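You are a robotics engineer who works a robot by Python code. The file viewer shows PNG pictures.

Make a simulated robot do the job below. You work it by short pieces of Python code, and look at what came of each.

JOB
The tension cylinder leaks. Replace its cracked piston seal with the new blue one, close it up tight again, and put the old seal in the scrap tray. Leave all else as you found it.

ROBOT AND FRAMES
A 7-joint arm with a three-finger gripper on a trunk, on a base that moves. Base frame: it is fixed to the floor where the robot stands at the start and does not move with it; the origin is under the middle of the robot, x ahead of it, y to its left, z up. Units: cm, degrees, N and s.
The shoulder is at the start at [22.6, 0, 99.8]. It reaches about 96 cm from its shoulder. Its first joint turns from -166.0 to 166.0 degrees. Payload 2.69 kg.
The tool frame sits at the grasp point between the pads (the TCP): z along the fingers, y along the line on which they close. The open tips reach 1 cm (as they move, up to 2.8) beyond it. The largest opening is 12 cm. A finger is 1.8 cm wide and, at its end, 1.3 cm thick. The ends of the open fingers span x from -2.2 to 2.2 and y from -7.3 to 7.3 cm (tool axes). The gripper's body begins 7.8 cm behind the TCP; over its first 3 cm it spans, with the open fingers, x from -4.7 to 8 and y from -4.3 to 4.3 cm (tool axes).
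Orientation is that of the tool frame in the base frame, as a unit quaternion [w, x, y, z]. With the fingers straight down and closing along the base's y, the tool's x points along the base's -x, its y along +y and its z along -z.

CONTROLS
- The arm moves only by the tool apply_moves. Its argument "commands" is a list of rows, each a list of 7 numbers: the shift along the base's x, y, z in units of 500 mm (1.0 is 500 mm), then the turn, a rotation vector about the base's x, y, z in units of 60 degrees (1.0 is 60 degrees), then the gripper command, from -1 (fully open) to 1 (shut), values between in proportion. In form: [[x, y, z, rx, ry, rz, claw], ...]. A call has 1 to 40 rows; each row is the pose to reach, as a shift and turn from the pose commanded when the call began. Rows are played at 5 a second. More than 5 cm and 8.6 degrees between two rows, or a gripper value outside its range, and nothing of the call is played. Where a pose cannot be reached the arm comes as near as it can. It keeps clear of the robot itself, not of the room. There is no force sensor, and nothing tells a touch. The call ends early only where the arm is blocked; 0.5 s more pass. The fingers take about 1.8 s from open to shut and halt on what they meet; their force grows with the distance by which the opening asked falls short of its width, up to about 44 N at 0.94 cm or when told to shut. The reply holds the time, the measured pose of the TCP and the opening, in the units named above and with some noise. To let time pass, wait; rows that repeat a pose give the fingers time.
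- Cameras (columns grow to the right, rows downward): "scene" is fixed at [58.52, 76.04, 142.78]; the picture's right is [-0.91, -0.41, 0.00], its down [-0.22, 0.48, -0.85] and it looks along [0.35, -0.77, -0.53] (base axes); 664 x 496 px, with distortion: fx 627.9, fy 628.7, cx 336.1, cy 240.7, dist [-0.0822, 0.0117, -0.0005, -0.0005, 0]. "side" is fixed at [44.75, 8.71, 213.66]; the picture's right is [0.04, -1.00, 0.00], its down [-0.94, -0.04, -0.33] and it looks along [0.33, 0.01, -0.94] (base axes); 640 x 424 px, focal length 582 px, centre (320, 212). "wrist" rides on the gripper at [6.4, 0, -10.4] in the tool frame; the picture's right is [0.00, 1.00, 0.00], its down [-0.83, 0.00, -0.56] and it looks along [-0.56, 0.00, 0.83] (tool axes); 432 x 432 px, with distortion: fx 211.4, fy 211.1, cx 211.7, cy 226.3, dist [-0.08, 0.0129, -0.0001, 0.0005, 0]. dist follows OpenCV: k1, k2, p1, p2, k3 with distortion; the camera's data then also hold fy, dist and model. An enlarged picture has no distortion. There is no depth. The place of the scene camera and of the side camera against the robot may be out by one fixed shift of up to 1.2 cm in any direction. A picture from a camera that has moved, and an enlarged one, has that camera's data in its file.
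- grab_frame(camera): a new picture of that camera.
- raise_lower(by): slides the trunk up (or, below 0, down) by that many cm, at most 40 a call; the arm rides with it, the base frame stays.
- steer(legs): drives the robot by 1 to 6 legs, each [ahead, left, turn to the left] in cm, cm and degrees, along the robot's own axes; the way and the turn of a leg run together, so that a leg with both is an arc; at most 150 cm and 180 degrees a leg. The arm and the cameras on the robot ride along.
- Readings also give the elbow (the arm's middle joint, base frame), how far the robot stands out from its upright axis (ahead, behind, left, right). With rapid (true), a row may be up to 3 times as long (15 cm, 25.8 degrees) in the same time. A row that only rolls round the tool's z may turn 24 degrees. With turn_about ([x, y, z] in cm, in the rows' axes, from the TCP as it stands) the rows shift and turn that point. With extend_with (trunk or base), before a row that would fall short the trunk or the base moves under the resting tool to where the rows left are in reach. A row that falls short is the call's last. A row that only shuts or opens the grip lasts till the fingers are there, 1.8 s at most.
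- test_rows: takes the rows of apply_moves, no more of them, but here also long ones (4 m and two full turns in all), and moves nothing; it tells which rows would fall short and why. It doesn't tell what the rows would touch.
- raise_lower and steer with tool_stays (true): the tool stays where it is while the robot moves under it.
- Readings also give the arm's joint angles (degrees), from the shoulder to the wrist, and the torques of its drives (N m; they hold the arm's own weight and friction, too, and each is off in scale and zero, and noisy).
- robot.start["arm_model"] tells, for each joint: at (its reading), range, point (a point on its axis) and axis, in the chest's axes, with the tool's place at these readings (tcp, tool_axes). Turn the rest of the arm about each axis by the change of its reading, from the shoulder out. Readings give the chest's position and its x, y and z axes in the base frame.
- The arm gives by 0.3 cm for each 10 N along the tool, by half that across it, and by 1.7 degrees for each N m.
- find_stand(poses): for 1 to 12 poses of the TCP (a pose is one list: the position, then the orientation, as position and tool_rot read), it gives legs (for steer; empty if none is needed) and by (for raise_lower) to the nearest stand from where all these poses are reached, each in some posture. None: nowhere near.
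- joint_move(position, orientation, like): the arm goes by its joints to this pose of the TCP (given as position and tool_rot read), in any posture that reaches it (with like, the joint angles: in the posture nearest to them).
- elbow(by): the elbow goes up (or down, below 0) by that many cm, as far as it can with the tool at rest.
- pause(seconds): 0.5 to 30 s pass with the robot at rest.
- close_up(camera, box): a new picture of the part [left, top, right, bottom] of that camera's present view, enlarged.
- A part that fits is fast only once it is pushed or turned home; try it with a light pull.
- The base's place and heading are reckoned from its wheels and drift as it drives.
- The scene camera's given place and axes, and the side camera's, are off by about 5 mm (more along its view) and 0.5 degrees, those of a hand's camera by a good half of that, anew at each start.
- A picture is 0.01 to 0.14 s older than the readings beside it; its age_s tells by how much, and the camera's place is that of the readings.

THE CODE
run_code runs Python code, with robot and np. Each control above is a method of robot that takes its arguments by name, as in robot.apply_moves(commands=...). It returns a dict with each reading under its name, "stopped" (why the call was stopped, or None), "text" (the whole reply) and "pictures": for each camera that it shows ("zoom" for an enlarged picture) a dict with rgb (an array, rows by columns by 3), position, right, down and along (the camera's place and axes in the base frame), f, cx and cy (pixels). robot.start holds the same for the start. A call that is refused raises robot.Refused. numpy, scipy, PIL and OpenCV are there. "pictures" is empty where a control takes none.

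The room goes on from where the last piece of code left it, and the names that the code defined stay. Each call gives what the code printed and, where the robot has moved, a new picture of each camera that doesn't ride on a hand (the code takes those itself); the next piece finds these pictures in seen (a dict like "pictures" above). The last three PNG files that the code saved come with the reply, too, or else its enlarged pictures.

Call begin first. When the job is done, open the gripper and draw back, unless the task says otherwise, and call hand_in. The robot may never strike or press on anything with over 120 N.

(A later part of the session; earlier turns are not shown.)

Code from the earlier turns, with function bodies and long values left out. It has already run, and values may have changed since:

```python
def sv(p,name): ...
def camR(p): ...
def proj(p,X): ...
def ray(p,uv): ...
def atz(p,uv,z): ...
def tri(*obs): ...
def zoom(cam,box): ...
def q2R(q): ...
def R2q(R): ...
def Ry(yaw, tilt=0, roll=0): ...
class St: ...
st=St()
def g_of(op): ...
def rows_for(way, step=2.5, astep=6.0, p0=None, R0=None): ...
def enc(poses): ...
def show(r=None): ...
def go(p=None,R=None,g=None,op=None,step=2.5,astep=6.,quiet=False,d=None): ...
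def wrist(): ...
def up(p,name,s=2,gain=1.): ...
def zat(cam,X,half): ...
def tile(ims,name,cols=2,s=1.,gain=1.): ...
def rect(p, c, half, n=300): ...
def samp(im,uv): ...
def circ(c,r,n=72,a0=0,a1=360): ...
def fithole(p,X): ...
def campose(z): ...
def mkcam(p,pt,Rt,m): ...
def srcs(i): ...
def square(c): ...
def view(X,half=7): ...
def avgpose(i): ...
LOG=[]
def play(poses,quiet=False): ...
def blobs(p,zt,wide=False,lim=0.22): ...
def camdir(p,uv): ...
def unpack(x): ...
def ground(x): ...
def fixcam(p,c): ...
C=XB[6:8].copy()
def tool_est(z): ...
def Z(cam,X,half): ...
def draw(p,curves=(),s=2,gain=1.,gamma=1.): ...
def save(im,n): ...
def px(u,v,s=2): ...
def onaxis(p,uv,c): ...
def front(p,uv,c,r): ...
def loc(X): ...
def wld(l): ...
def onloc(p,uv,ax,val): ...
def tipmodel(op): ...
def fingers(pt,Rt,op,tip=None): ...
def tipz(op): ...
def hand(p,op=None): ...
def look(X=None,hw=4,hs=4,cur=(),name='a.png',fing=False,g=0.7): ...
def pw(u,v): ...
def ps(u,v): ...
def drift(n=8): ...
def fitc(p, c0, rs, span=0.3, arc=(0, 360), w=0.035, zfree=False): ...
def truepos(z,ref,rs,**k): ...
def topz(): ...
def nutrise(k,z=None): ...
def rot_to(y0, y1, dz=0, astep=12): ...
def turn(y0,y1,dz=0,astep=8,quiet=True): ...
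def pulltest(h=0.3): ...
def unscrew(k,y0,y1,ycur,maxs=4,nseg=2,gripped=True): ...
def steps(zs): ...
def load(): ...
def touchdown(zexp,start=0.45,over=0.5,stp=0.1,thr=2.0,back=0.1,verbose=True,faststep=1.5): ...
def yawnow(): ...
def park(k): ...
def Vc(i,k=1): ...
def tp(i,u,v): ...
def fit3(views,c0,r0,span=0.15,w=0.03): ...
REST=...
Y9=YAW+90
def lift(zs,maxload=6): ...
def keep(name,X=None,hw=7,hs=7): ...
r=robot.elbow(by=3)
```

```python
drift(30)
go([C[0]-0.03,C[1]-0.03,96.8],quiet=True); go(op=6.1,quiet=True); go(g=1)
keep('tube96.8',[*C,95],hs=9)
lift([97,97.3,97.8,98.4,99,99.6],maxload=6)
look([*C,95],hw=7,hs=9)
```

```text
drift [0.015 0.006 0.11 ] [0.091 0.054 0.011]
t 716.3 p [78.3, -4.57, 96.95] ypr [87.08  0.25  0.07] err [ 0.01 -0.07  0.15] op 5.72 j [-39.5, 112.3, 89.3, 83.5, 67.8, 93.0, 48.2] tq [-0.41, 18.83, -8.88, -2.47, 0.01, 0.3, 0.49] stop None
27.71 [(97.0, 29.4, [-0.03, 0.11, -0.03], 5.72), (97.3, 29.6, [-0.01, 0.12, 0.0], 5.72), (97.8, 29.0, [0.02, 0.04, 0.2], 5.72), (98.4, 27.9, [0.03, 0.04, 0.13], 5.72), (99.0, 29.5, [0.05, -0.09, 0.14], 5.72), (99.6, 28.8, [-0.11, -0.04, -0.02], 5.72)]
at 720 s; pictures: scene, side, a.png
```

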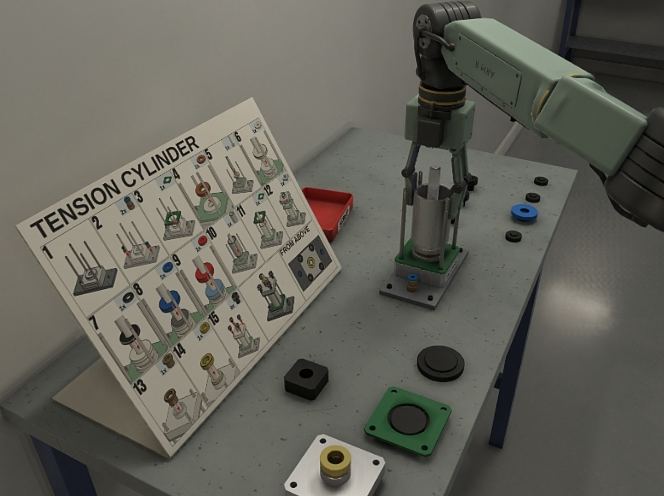

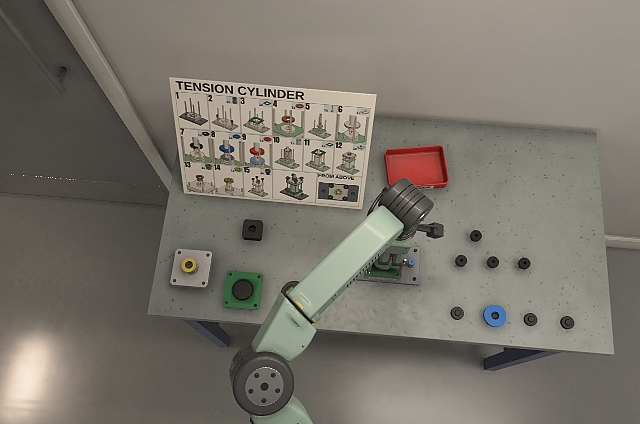

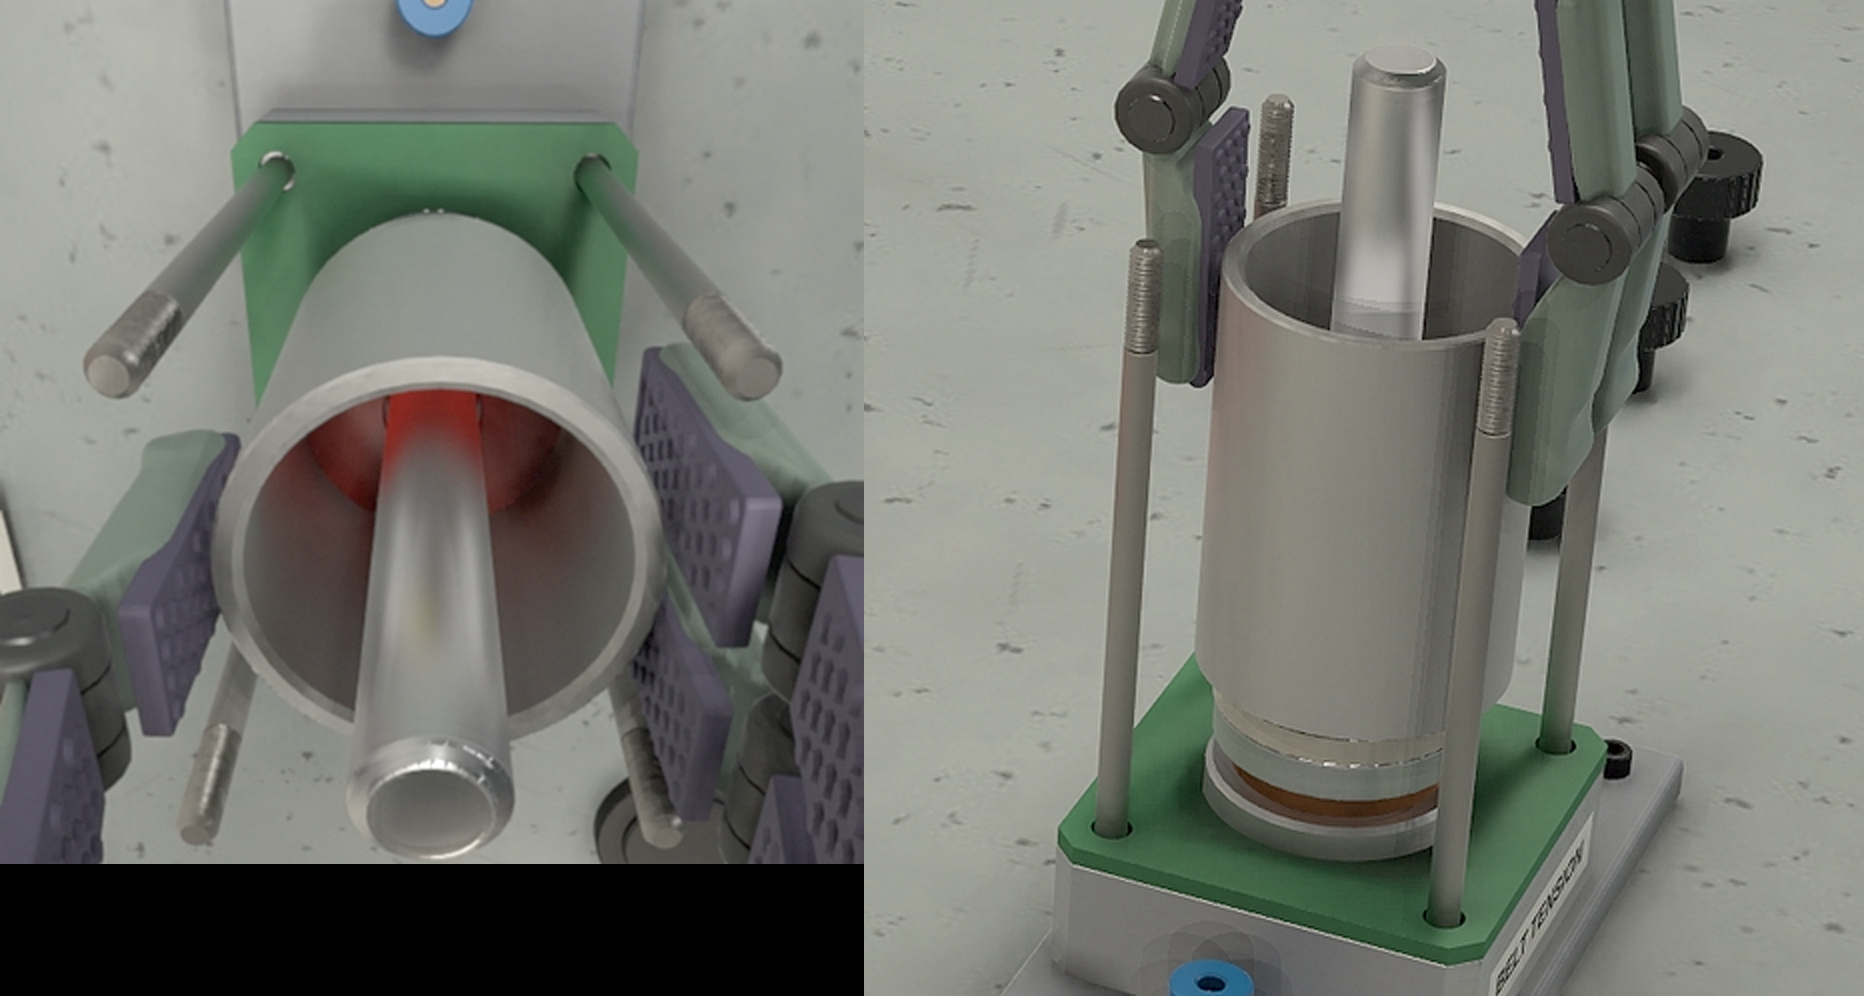

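```python
keep('tube99.6',[*C,95],hs=9)
lift([100.2,100.8,101.4,102,102.6],maxload=6); keep('tube102.6',[*C,97],hs=9)
go([st.p[0],st.p[1],109],step=1.2); go([st.p[0],st.p[1],112.8],step=1.2)
zk=Z('scene',[*C,91.5],3.5); save(draw(zk,[],2,1.3,.7),'b.png')
look([*C,104],hw=7,hs=7)
```

```text
28.810000000000002 [(100.2, 28.0, [-0.03, -0.05, 0.12], 5.72), (100.8, 29.6, [0.07, -0.04, 0.11], 5.72), (101.4, 28.7, [0.09, -0.09, 0.18], 5.72), (102.0, 28.9, [-0.01, 0.12, 0.11], 5.72), (102.6, 28.8, [0.04, 0.02, 0.06], 5.72)]
t 724.3 p [78.15, -4.47, 109.24] ypr [87.08  0.16 -0.  ] err [-0.14  0.03  0.24] op 5.72 j [-35.6, 120.1, 84.1, 70.1, 62.7, 104.8, 53.2] tq [-1.0, 19.66, -8.02, -2.57, 0.08, 0.15, 0.4] stop None
t 725.5 p [78.21, -4.52, 113.01] ypr [87.08  0.16 -0.  ] err [-0.08 -0.02  0.21] op 5.72 j [-32.9, 122.6, 83.4, 63.6, 62.1, 109.0, 55.5] tq [-0.6, 20.21, -6.73, -2.88, 0.14, 0.31, 0.42] stop None
at 725 s; pictures: scene, side, b.png, a.png
```

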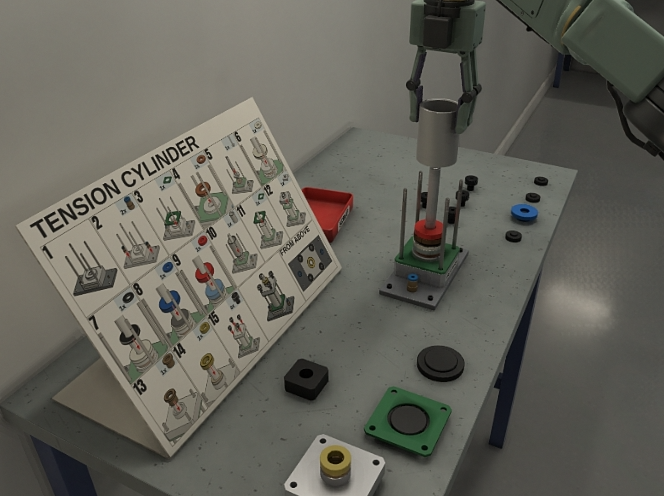

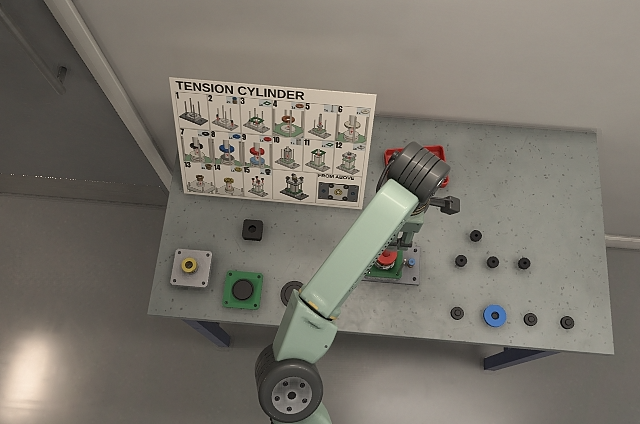

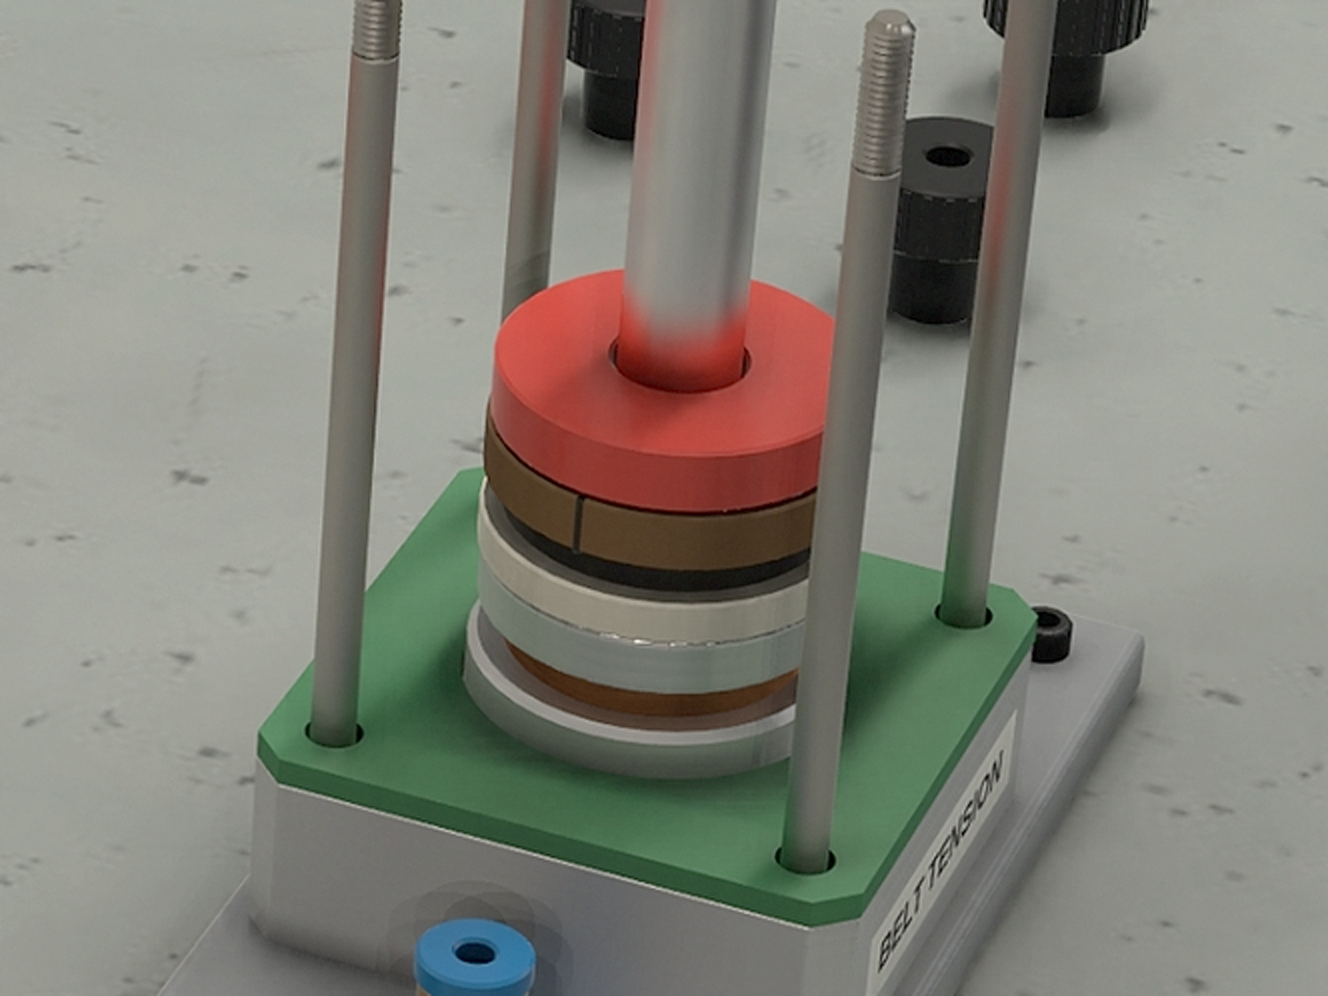

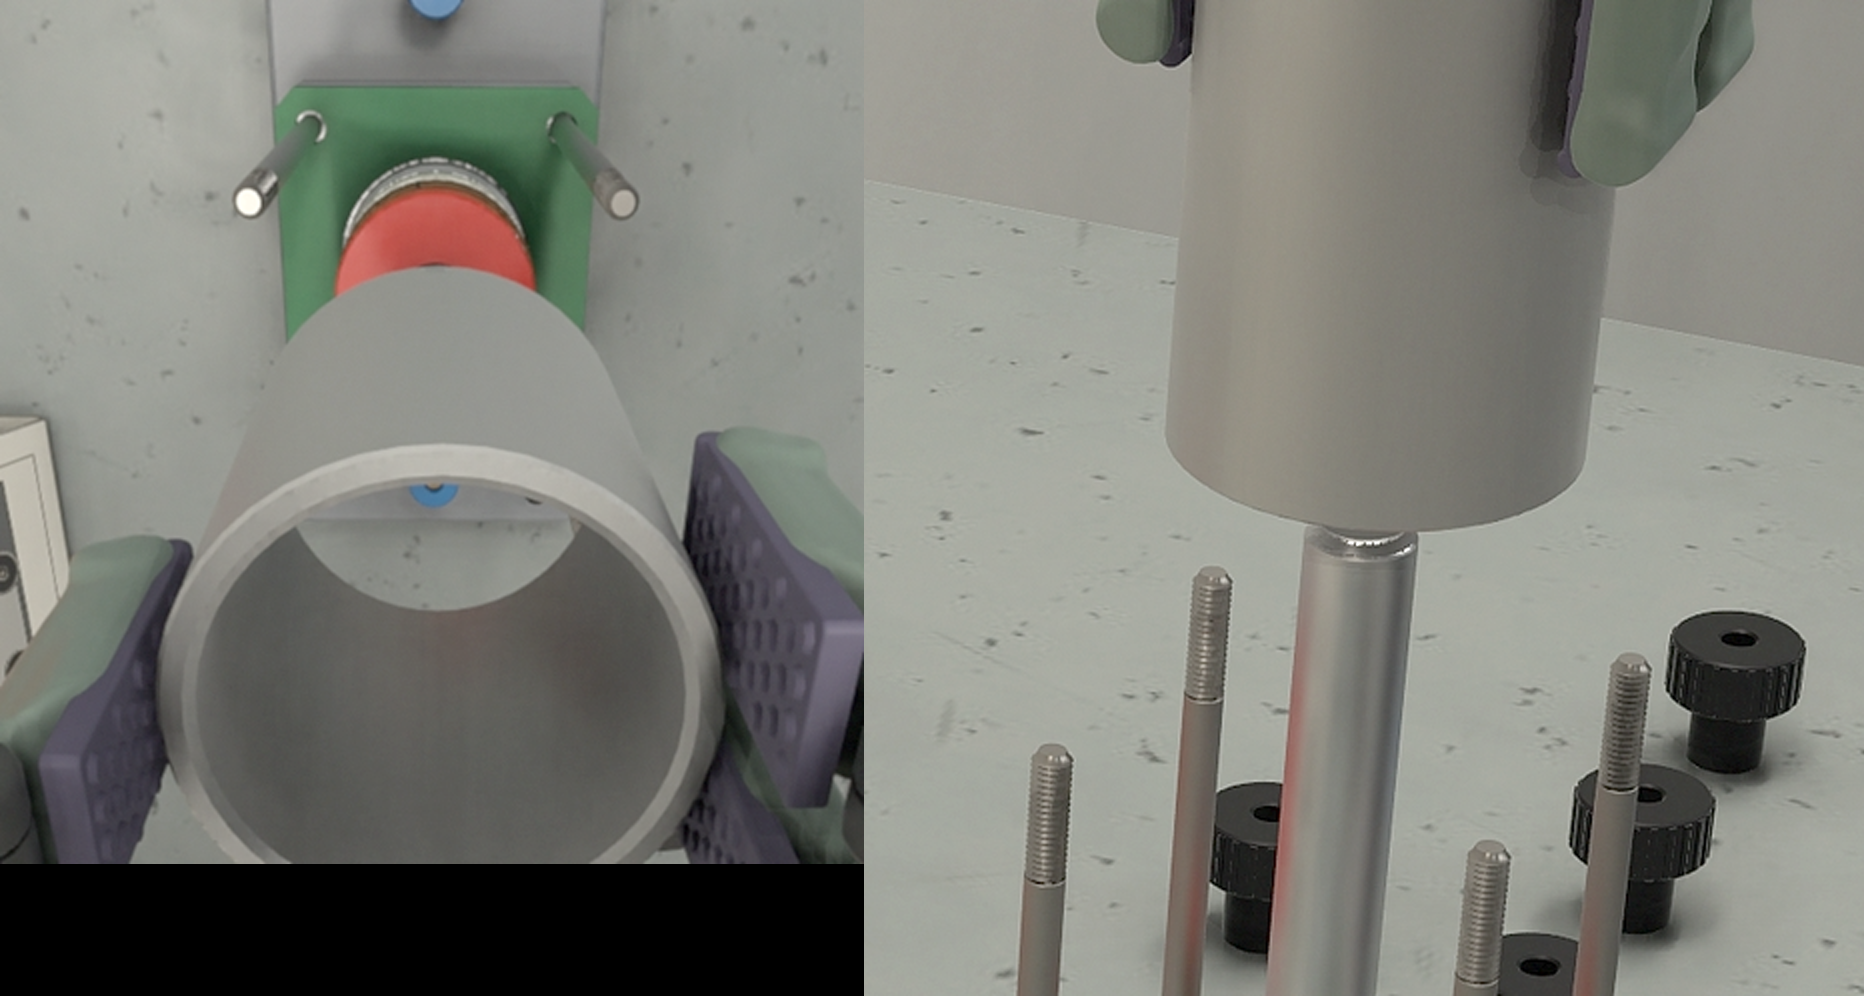

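```python
print('red',onaxis(zk,px(494,365),C),'top',front(zk,px(675,456),C,2.35),'bot',front(zk,px(672,510),C,2.35))
print('old',onaxis(zk,px(485,440),C),'top',front(zk,px(672,515),C,2.42),'bot',front(zk,px(668,571),C,2.42))
print('black bot',front(zk,px(668,592),C,2.2))
print('ivory',onaxis(zk,px(478,520),C),'top',front(zk,px(666,602),C,2.42),'bot',front(zk,px(665,643),C,2.42),'piston bot',front(zk,px(662,695),C,2.42))
print('spigot',onaxis(zk,px(463,665),C),front(zk,px(660,745),C,2.52),front(zk,px(660,779),C,2.52))
go([77,3,112.8],step=1.5); go([*REST['b1'],108],step=2); go([*REST['b1'],95.2],step=1.5)
hit,z=touchdown(93.75,start=0.5,over=0.5,thr=2.2,back=0.1)
look([*REST['b1'],88],hw=7,hs=7)
```

```text
red (np.float64(93.30527039562985), np.float64(2.3139833579631763)) top 93.56048840777157 bot 92.76370240742182
old (np.float64(92.1715043164659), np.float64(2.3584997336048446)) top 92.73310549318145 bot 91.8982692387662
black bot 91.44514817545813
ivory (np.float64(90.94851955979802), np.float64(2.3730802874676318)) top 91.43290851205384 bot 90.81500829272781 piston bot 90.02352822695102
spigot (np.float64(88.68712530613206), np.float64(2.4302089060913086)) 89.32268616489466 88.79859327039586
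t 727.1 p [76.98, 2.92, 112.9] ypr [87.08  0.16 -0.  ] err [-0.02 -0.08  0.1 ] op 5.72 j [-43.3, 121.9, 80.4, 68.1, 62.2, 109.2, 60.6] tq [-0.29, 19.44, -7.26, -2.51, 0.12, 0.37, 0.46] stop None
t 729.2 p [70.24, 15.01, 108.02] ypr [87.08  0.16 -0.  ] err [-0.01  0.07  0.02] op 5.72 j [-67.0, 117.3, 75.2, 86.5, 62.5, 104.6, 66.1] tq [-0.12, 18.1, -8.51, -3.18, 0.06, 0.29, 0.54] stop None
t 731.6 p [70.32, 14.97, 95.2] ypr [87.08  0.16 -0.  ] err [0.07 0.03 0.  ] op 5.72 j [-69.4, 108.9, 83.6, 98.7, 70.2, 93.1, 62.0] tq [-0.72, 18.44, -9.65, -1.96, 0.04, 0.34, 0.45] stop None
touch True [(94.45, 27.0, 0.08), (94.35, 27.4, 0.08), (94.25, 26.7, 0.07), (94.15, 26.6, 0.1), (94.05, 26.1, 0.03), (93.95, 26.8, 0.12), (93.85, 26.3, 0.18), (93.75, 27.3, 0.12), (93.65, 25.2, 0.17), (93.55, 24.3, 0.27)]
at 738 s; pictures: scene, side, a.png
```

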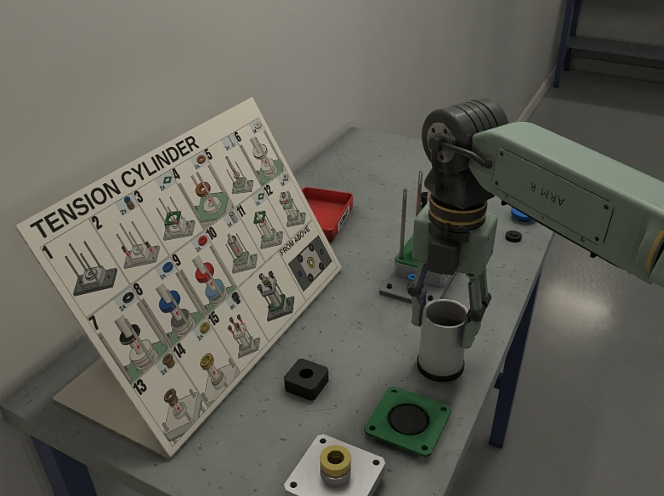

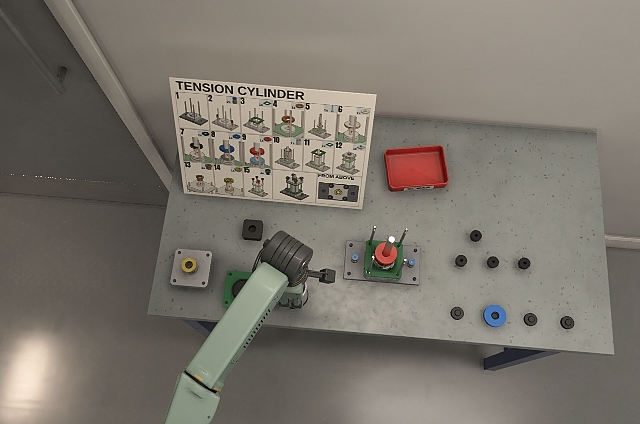

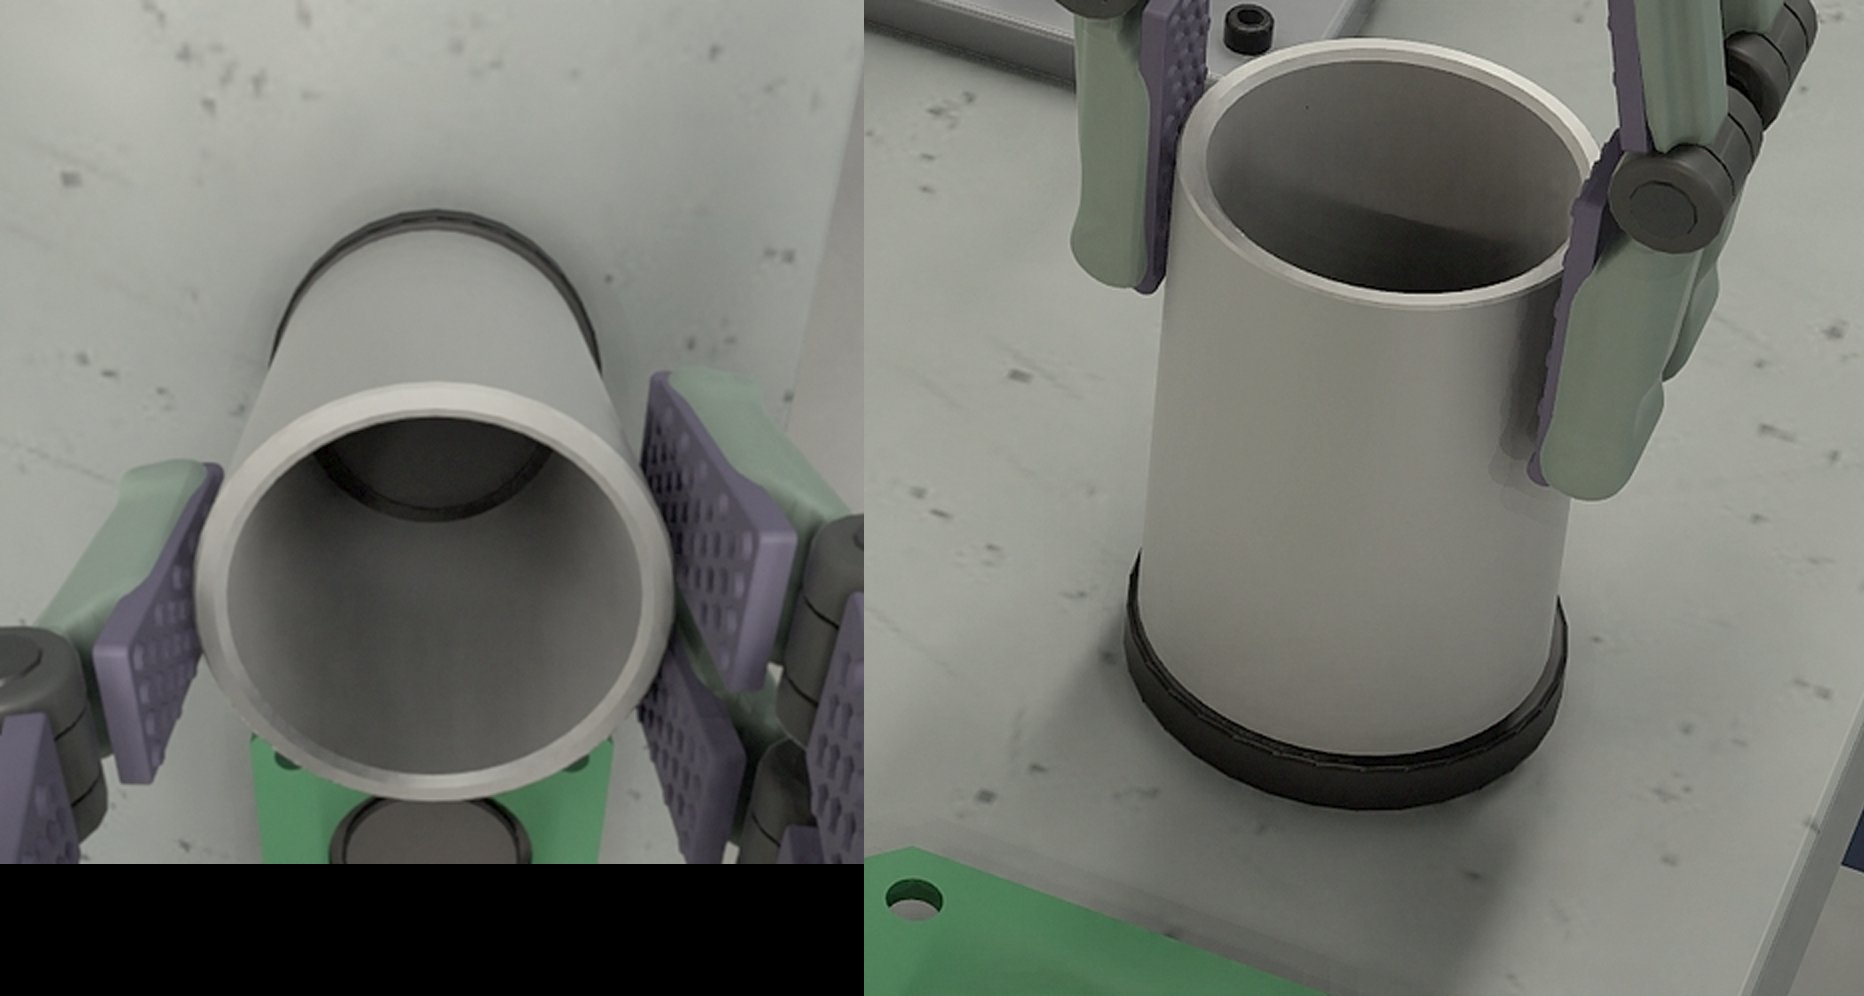

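```python
TUBEZ=st.p[2]
go(op=6.2,quiet=True); go(op=7.2,quiet=True); go([*REST['b1'],104],step=1.5,quiet=True); go([75,6,109],quiet=True); go([*C,109],op=5.6)
go([*C,99],step=1.5,quiet=True); go([*C,96.8],step=0.8,quiet=True)
hit,z=touchdown(95.85,start=0.45,over=0.28,thr=1.8,back=0.0)
look([*C,94],hw=4.5,hs=4,fing=True)
```

```text
t 744.1 p [78.19, -4.49, 109.1] ypr [87.25  0.01  0.32] err [-0.13 -0.02  0.1 ] op 5.63 j [-35.4, 119.8, 83.8, 70.0, 63.1, 105.2, 53.0] tq [-0.71, 18.73, -8.24, -2.54, 0.15, 0.11, 0.46] stop None
touch True [(96.5, 27.4, 0.17), (96.4, 28.2, 0.08), (96.3, 28.0, 0.09), (96.2, 27.6, 0.16), (96.1, 27.8, 0.08), (96.0, 27.3, -0.01), (95.9, 28.1, 0.03), (95.8, 26.1, 0.11)]
at 751 s; pictures: scene, side, a.png
```

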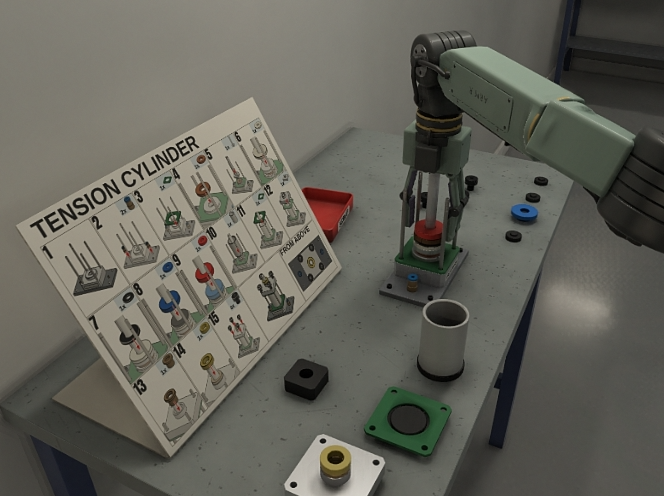

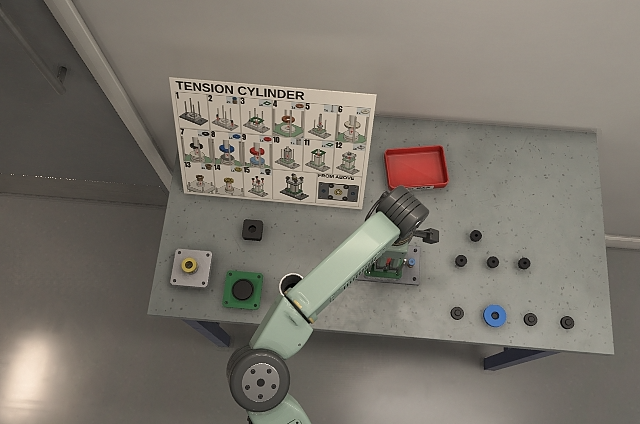

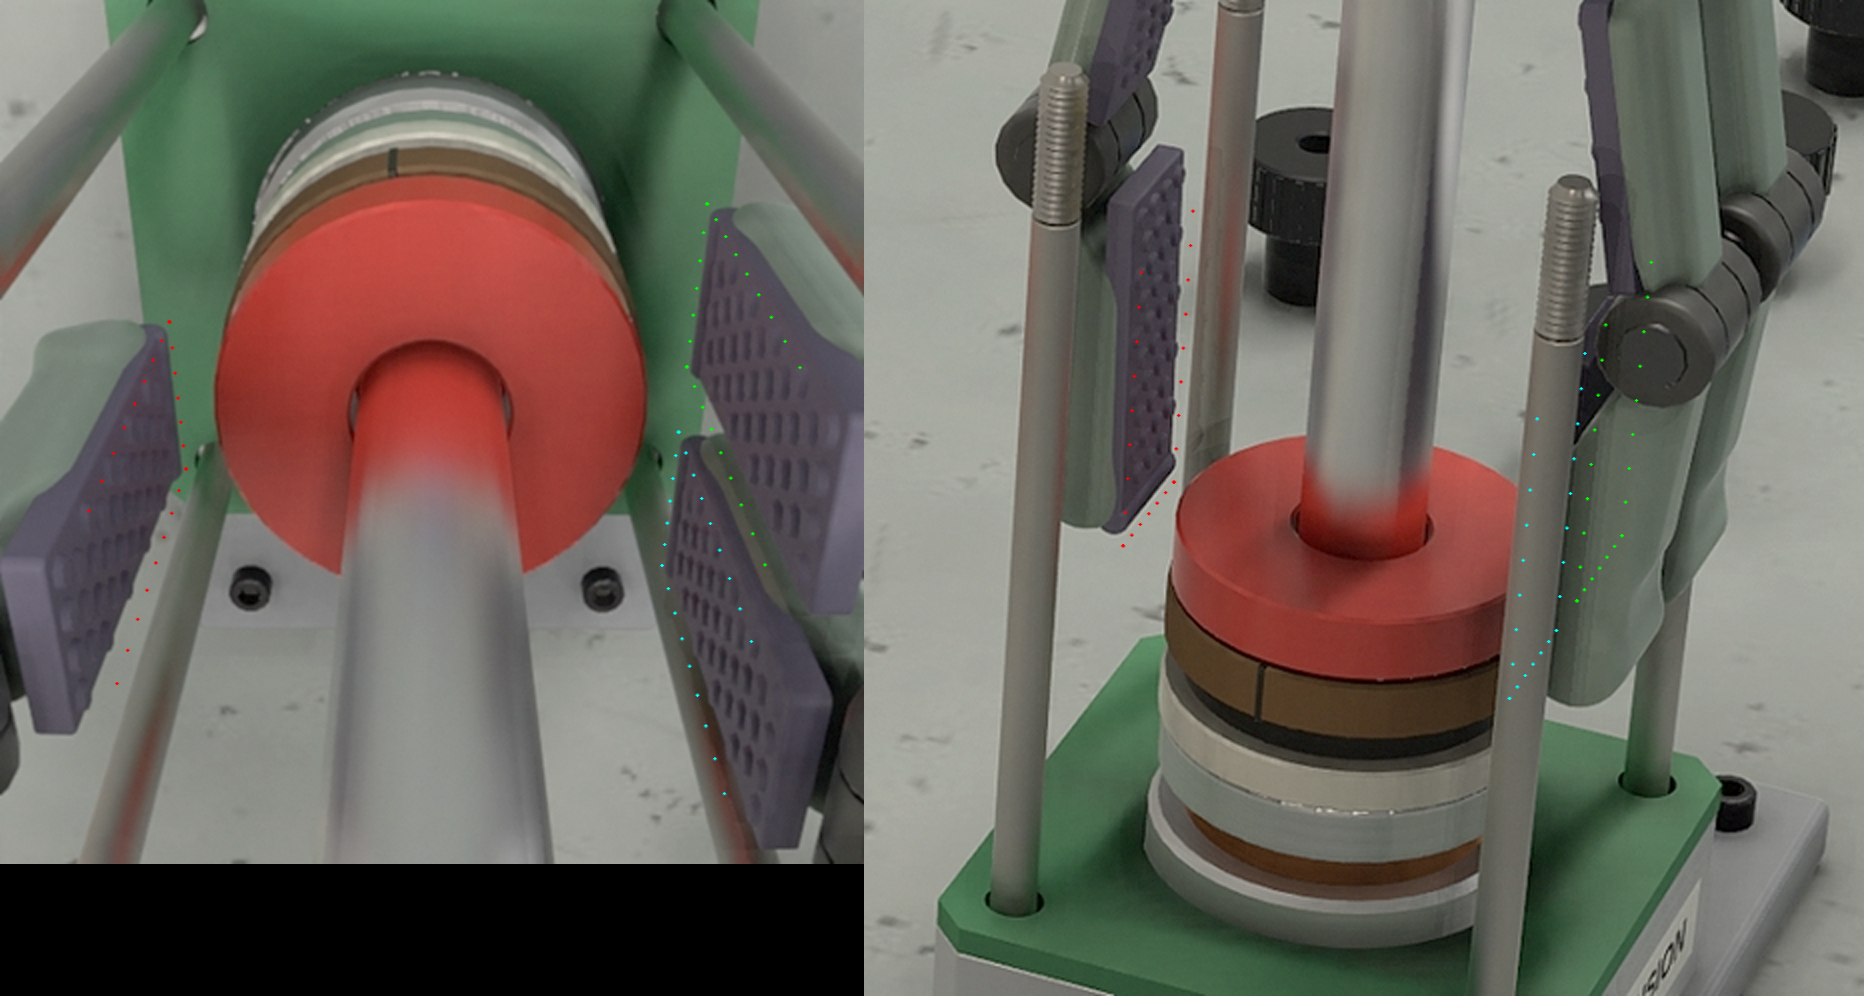

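```python
go([C[0]+0.02,C[1],95.86],quiet=True); go(op=5.0,quiet=True); go(op=4.1); st.last=robot.pause(seconds=0.5); show()
look([*C,94],hw=4.5,hs=4,name='b.png')
lift([96.1,96.4,96.9,97.5],maxload=4)
look([*C,95],hw=4.5,hs=4)
```

```text
t 753.1 p [78.36, -4.42, 95.92] ypr [87.08 -0.08  0.08] err [0.02 0.05 0.06] op 4.6 j [-39.6, 111.4, 89.8, 84.1, 68.6, 92.4, 47.9] tq [-0.57, 19.53, -9.16, -1.88, -0.17, 0.34, 0.44] stop None
t 753.6 p [78.36, -4.42, 95.92] ypr [87.08 -0.08  0.08] err [0.02 0.05 0.06] op 4.6 j [-39.6, 111.4, 89.8, 84.1, 68.6, 92.4, 47.9] tq [-0.33, 19.03, -9.06, -1.57, -0.17, 0.42, 0.47] stop None
BIND [(96.1, 32.2, [0.02, 0.06, -0.17], 4.6)]
Traceback (most recent call last):
  File "code49", line 4, in <module>
    lift([96.1,96.4,96.9,97.5],maxload=4)
    ~~~~^^^^^^^^^^^^^^^^^^^^^^^^^^^^^^^^^
  File "code36", line 9, in lift
    if load()>b+maxload or LOG[-1][1][2]<-0.45: print('BIND',tr); raise RuntimeError('bind')
                                                                  ^^^^^^^^^^^^^^^^^^^^^^^^^^
RuntimeError: bind
at 754 s; pictures: scene, side, b.png
```

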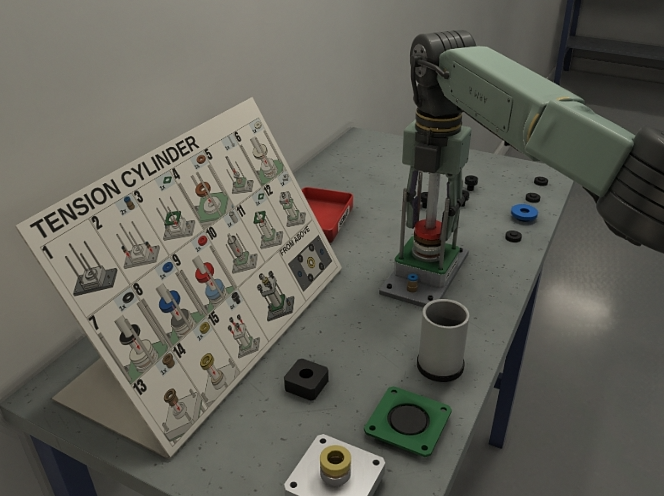

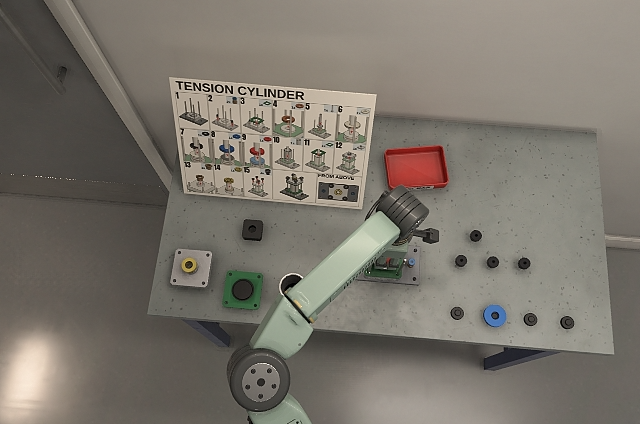

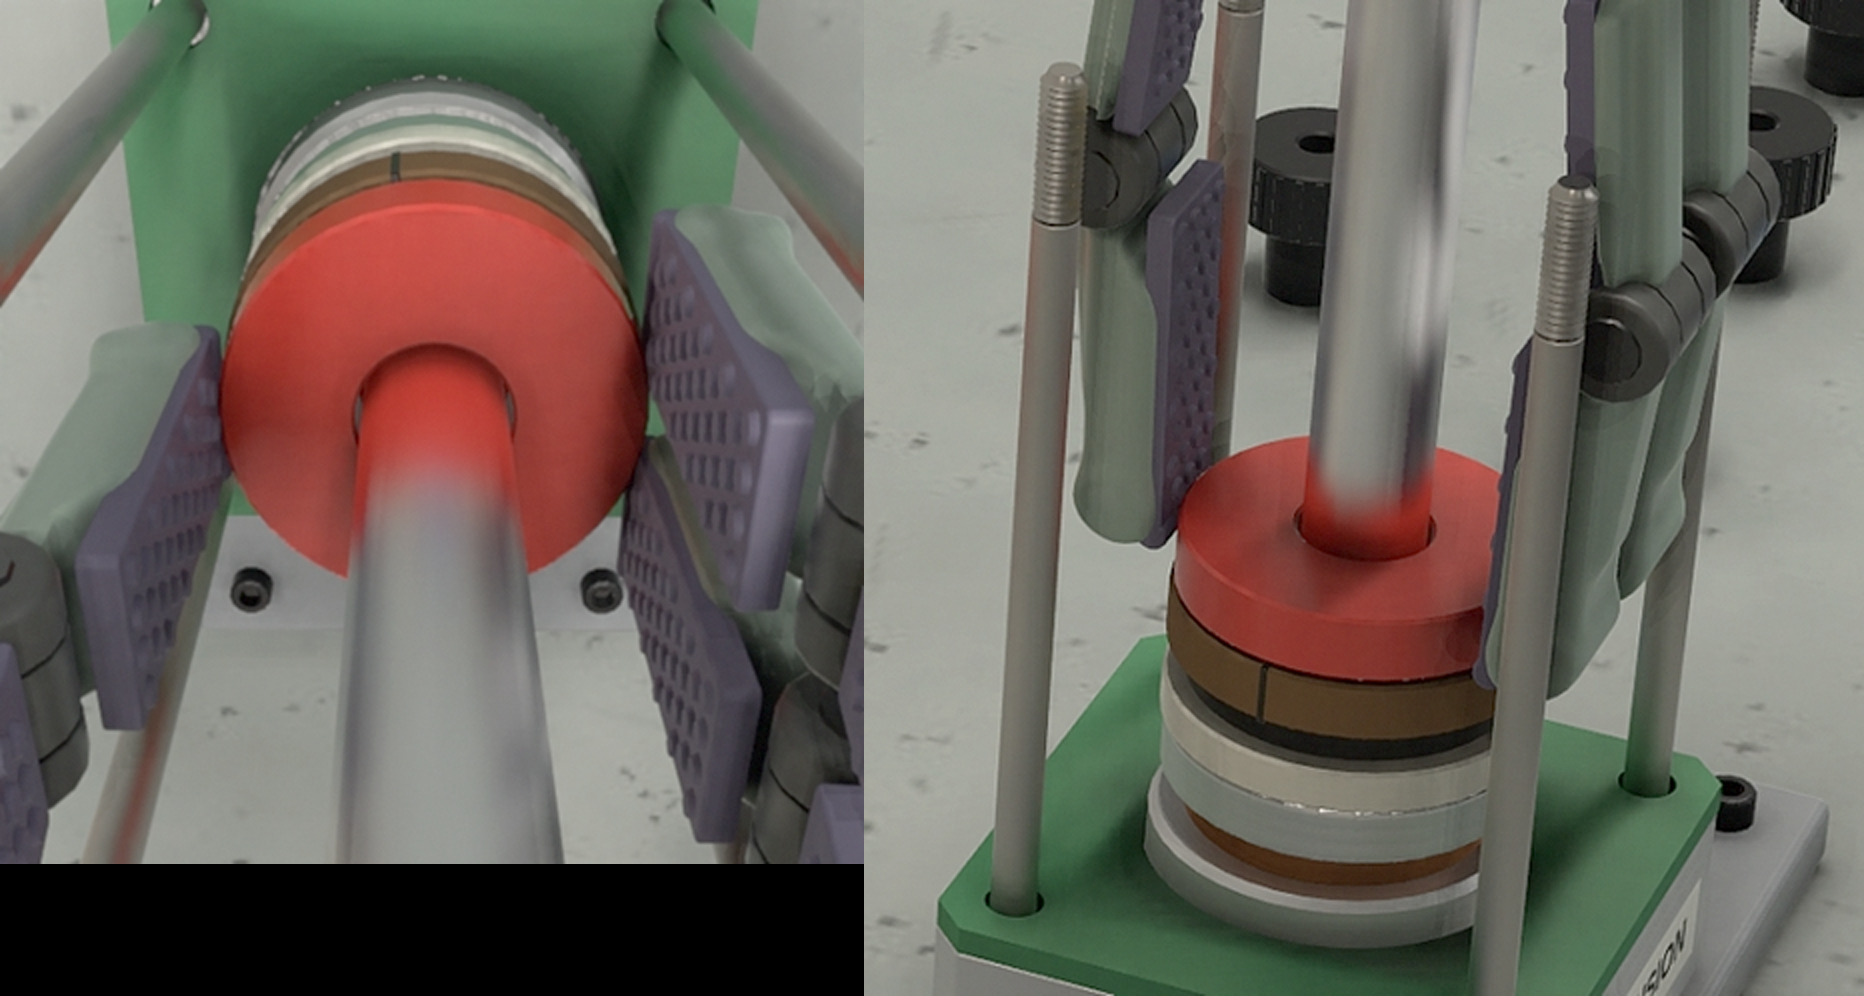

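```python
a0=st.zs
a1=Z('scene',[*C,94],4); ro1=Z('scene',[*C,100],4)
st.last=robot.pause(seconds=0.5); show()
go([st.p[0],st.p[1],96.25]); print(load())
a2=Z('scene',[*C,94],4)
tile([draw(a,[],2,1.3,.7)[300:996,300:960] for a in (a0,a1,a2)],'a.png',3)
```

```text
t 754.6 p [78.3, -4.41, 96.15] ypr [87.08 -0.08  0.08] err [-0.04  0.06  0.05] op 4.6 j [-39.6, 111.4, 89.8, 84.0, 68.5, 92.5, 47.9] tq [-0.31, 20.76, -10.47, -2.61, 0.05, 0.33, 0.45] stop None
t 755.1 p [78.41, -4.4, 96.22] ypr [87.08  0.    0.16] err [ 0.07  0.07 -0.03] op 4.6 j [-39.5, 111.5, 89.7, 83.8, 68.4, 92.7, 48.0] tq [-0.19, 20.54, -10.35, -2.92, -0.03, 0.28, 0.43] stop None
30.89
at 755 s; pictures: scene, side, a.png
```

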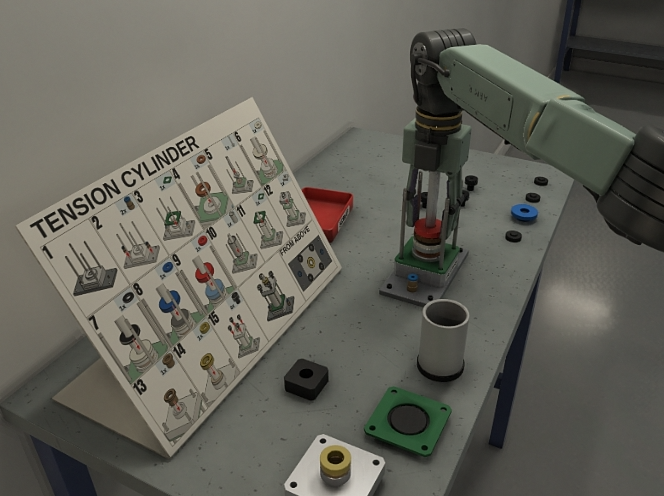

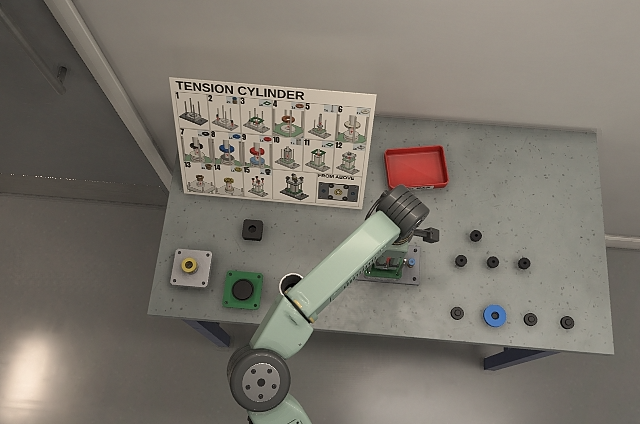

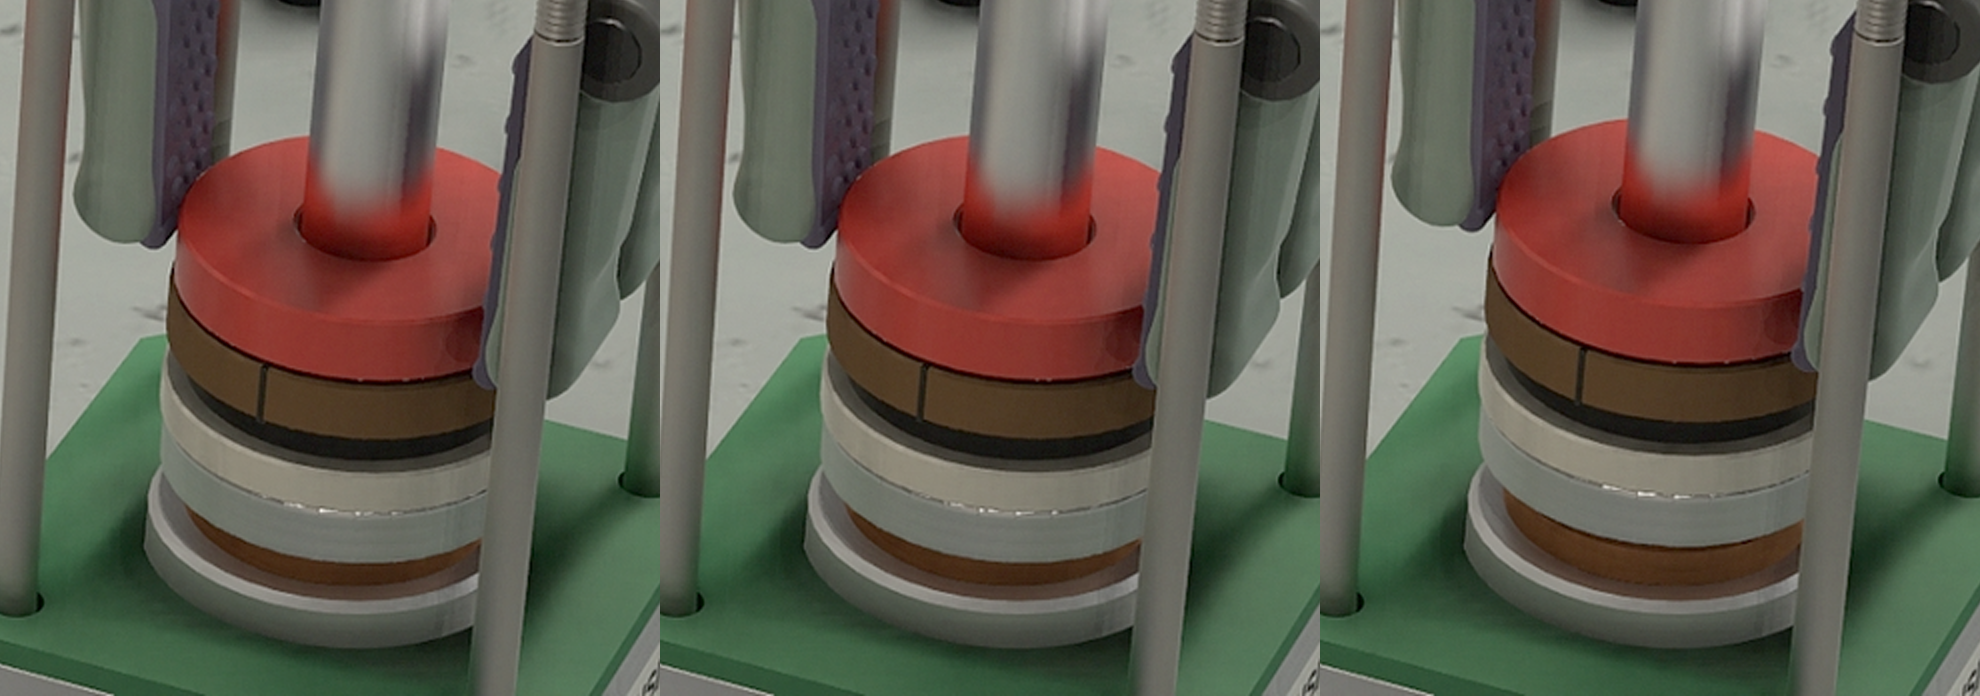

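```python
go([C[0],C[1],95.8],step=0.2); print(load())
ims=[]
for dy in [0,3,6,0,-5,0]:
    go(R=Y9+dy,astep=1.5,quiet=True); st.last=robot.pause(seconds=0.5); print(dy,LOG[-1][1],LOG[-1][2],st.last['joint torques'])
    if len(ims)<6: ims.append(draw(Z('scene',[*C,94],4),[],2,1.3,.7)[400:996,300:960])
tile(ims,'a.png',3)
z=zoom('side',[208,125,278,172]); up(z,'b.png',2)
z=zoom('side',[280,100,350,147]); up(z,'c.png',2)
```

```text
t 755.8 p [78.34, -4.49, 96.0] ypr [87.08 -0.08  0.08] err [ 0.02 -0.02  0.2 ] op 4.6 j [-39.5, 111.4, 89.8, 84.0, 68.7, 92.4, 47.9] tq [-0.31, 19.2, -8.92, -1.42, -0.51, 0.37, 0.4] stop None
28.119999999999997
0 [ 0.002 -0.028  0.2  ] [ 0.083  0.079 -0.023] [-0.04, 18.02, -8.44, -1.34, -0.15, 0.26, 0.47]
3 [-0.018 -0.008  0.2  ] [ 0.081  0.081 -0.268] [-0.07, 18.2, -8.19, -1.89, -0.17, 0.12, 0.41]
6 [0.072 0.032 0.1  ] [0.074 0.245 0.056] [-0.15, 17.9, -8.16, -1.22, -0.1, 0.07, 0.47]
0 [-0.058 -0.088  0.21 ] [0.004 0.162 0.38 ] [-0.79, 17.53, -7.62, -1.6, 0.05, 0.35, 0.42]
-5 [-0.058 -0.098  0.21 ] [0.011 0.162 0.028] [-0.81, 17.89, -7.95, -2.16, 0.08, 0.37, 0.48]
0 [-0.038 -0.038  0.21 ] [ 0.083  0.079 -0.268] [-0.45, 18.28, -7.6, -1.54, -0.07, 0.31, 0.43]
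at 764 s; pictures: scene, side, a.png, b.png, c.png
```

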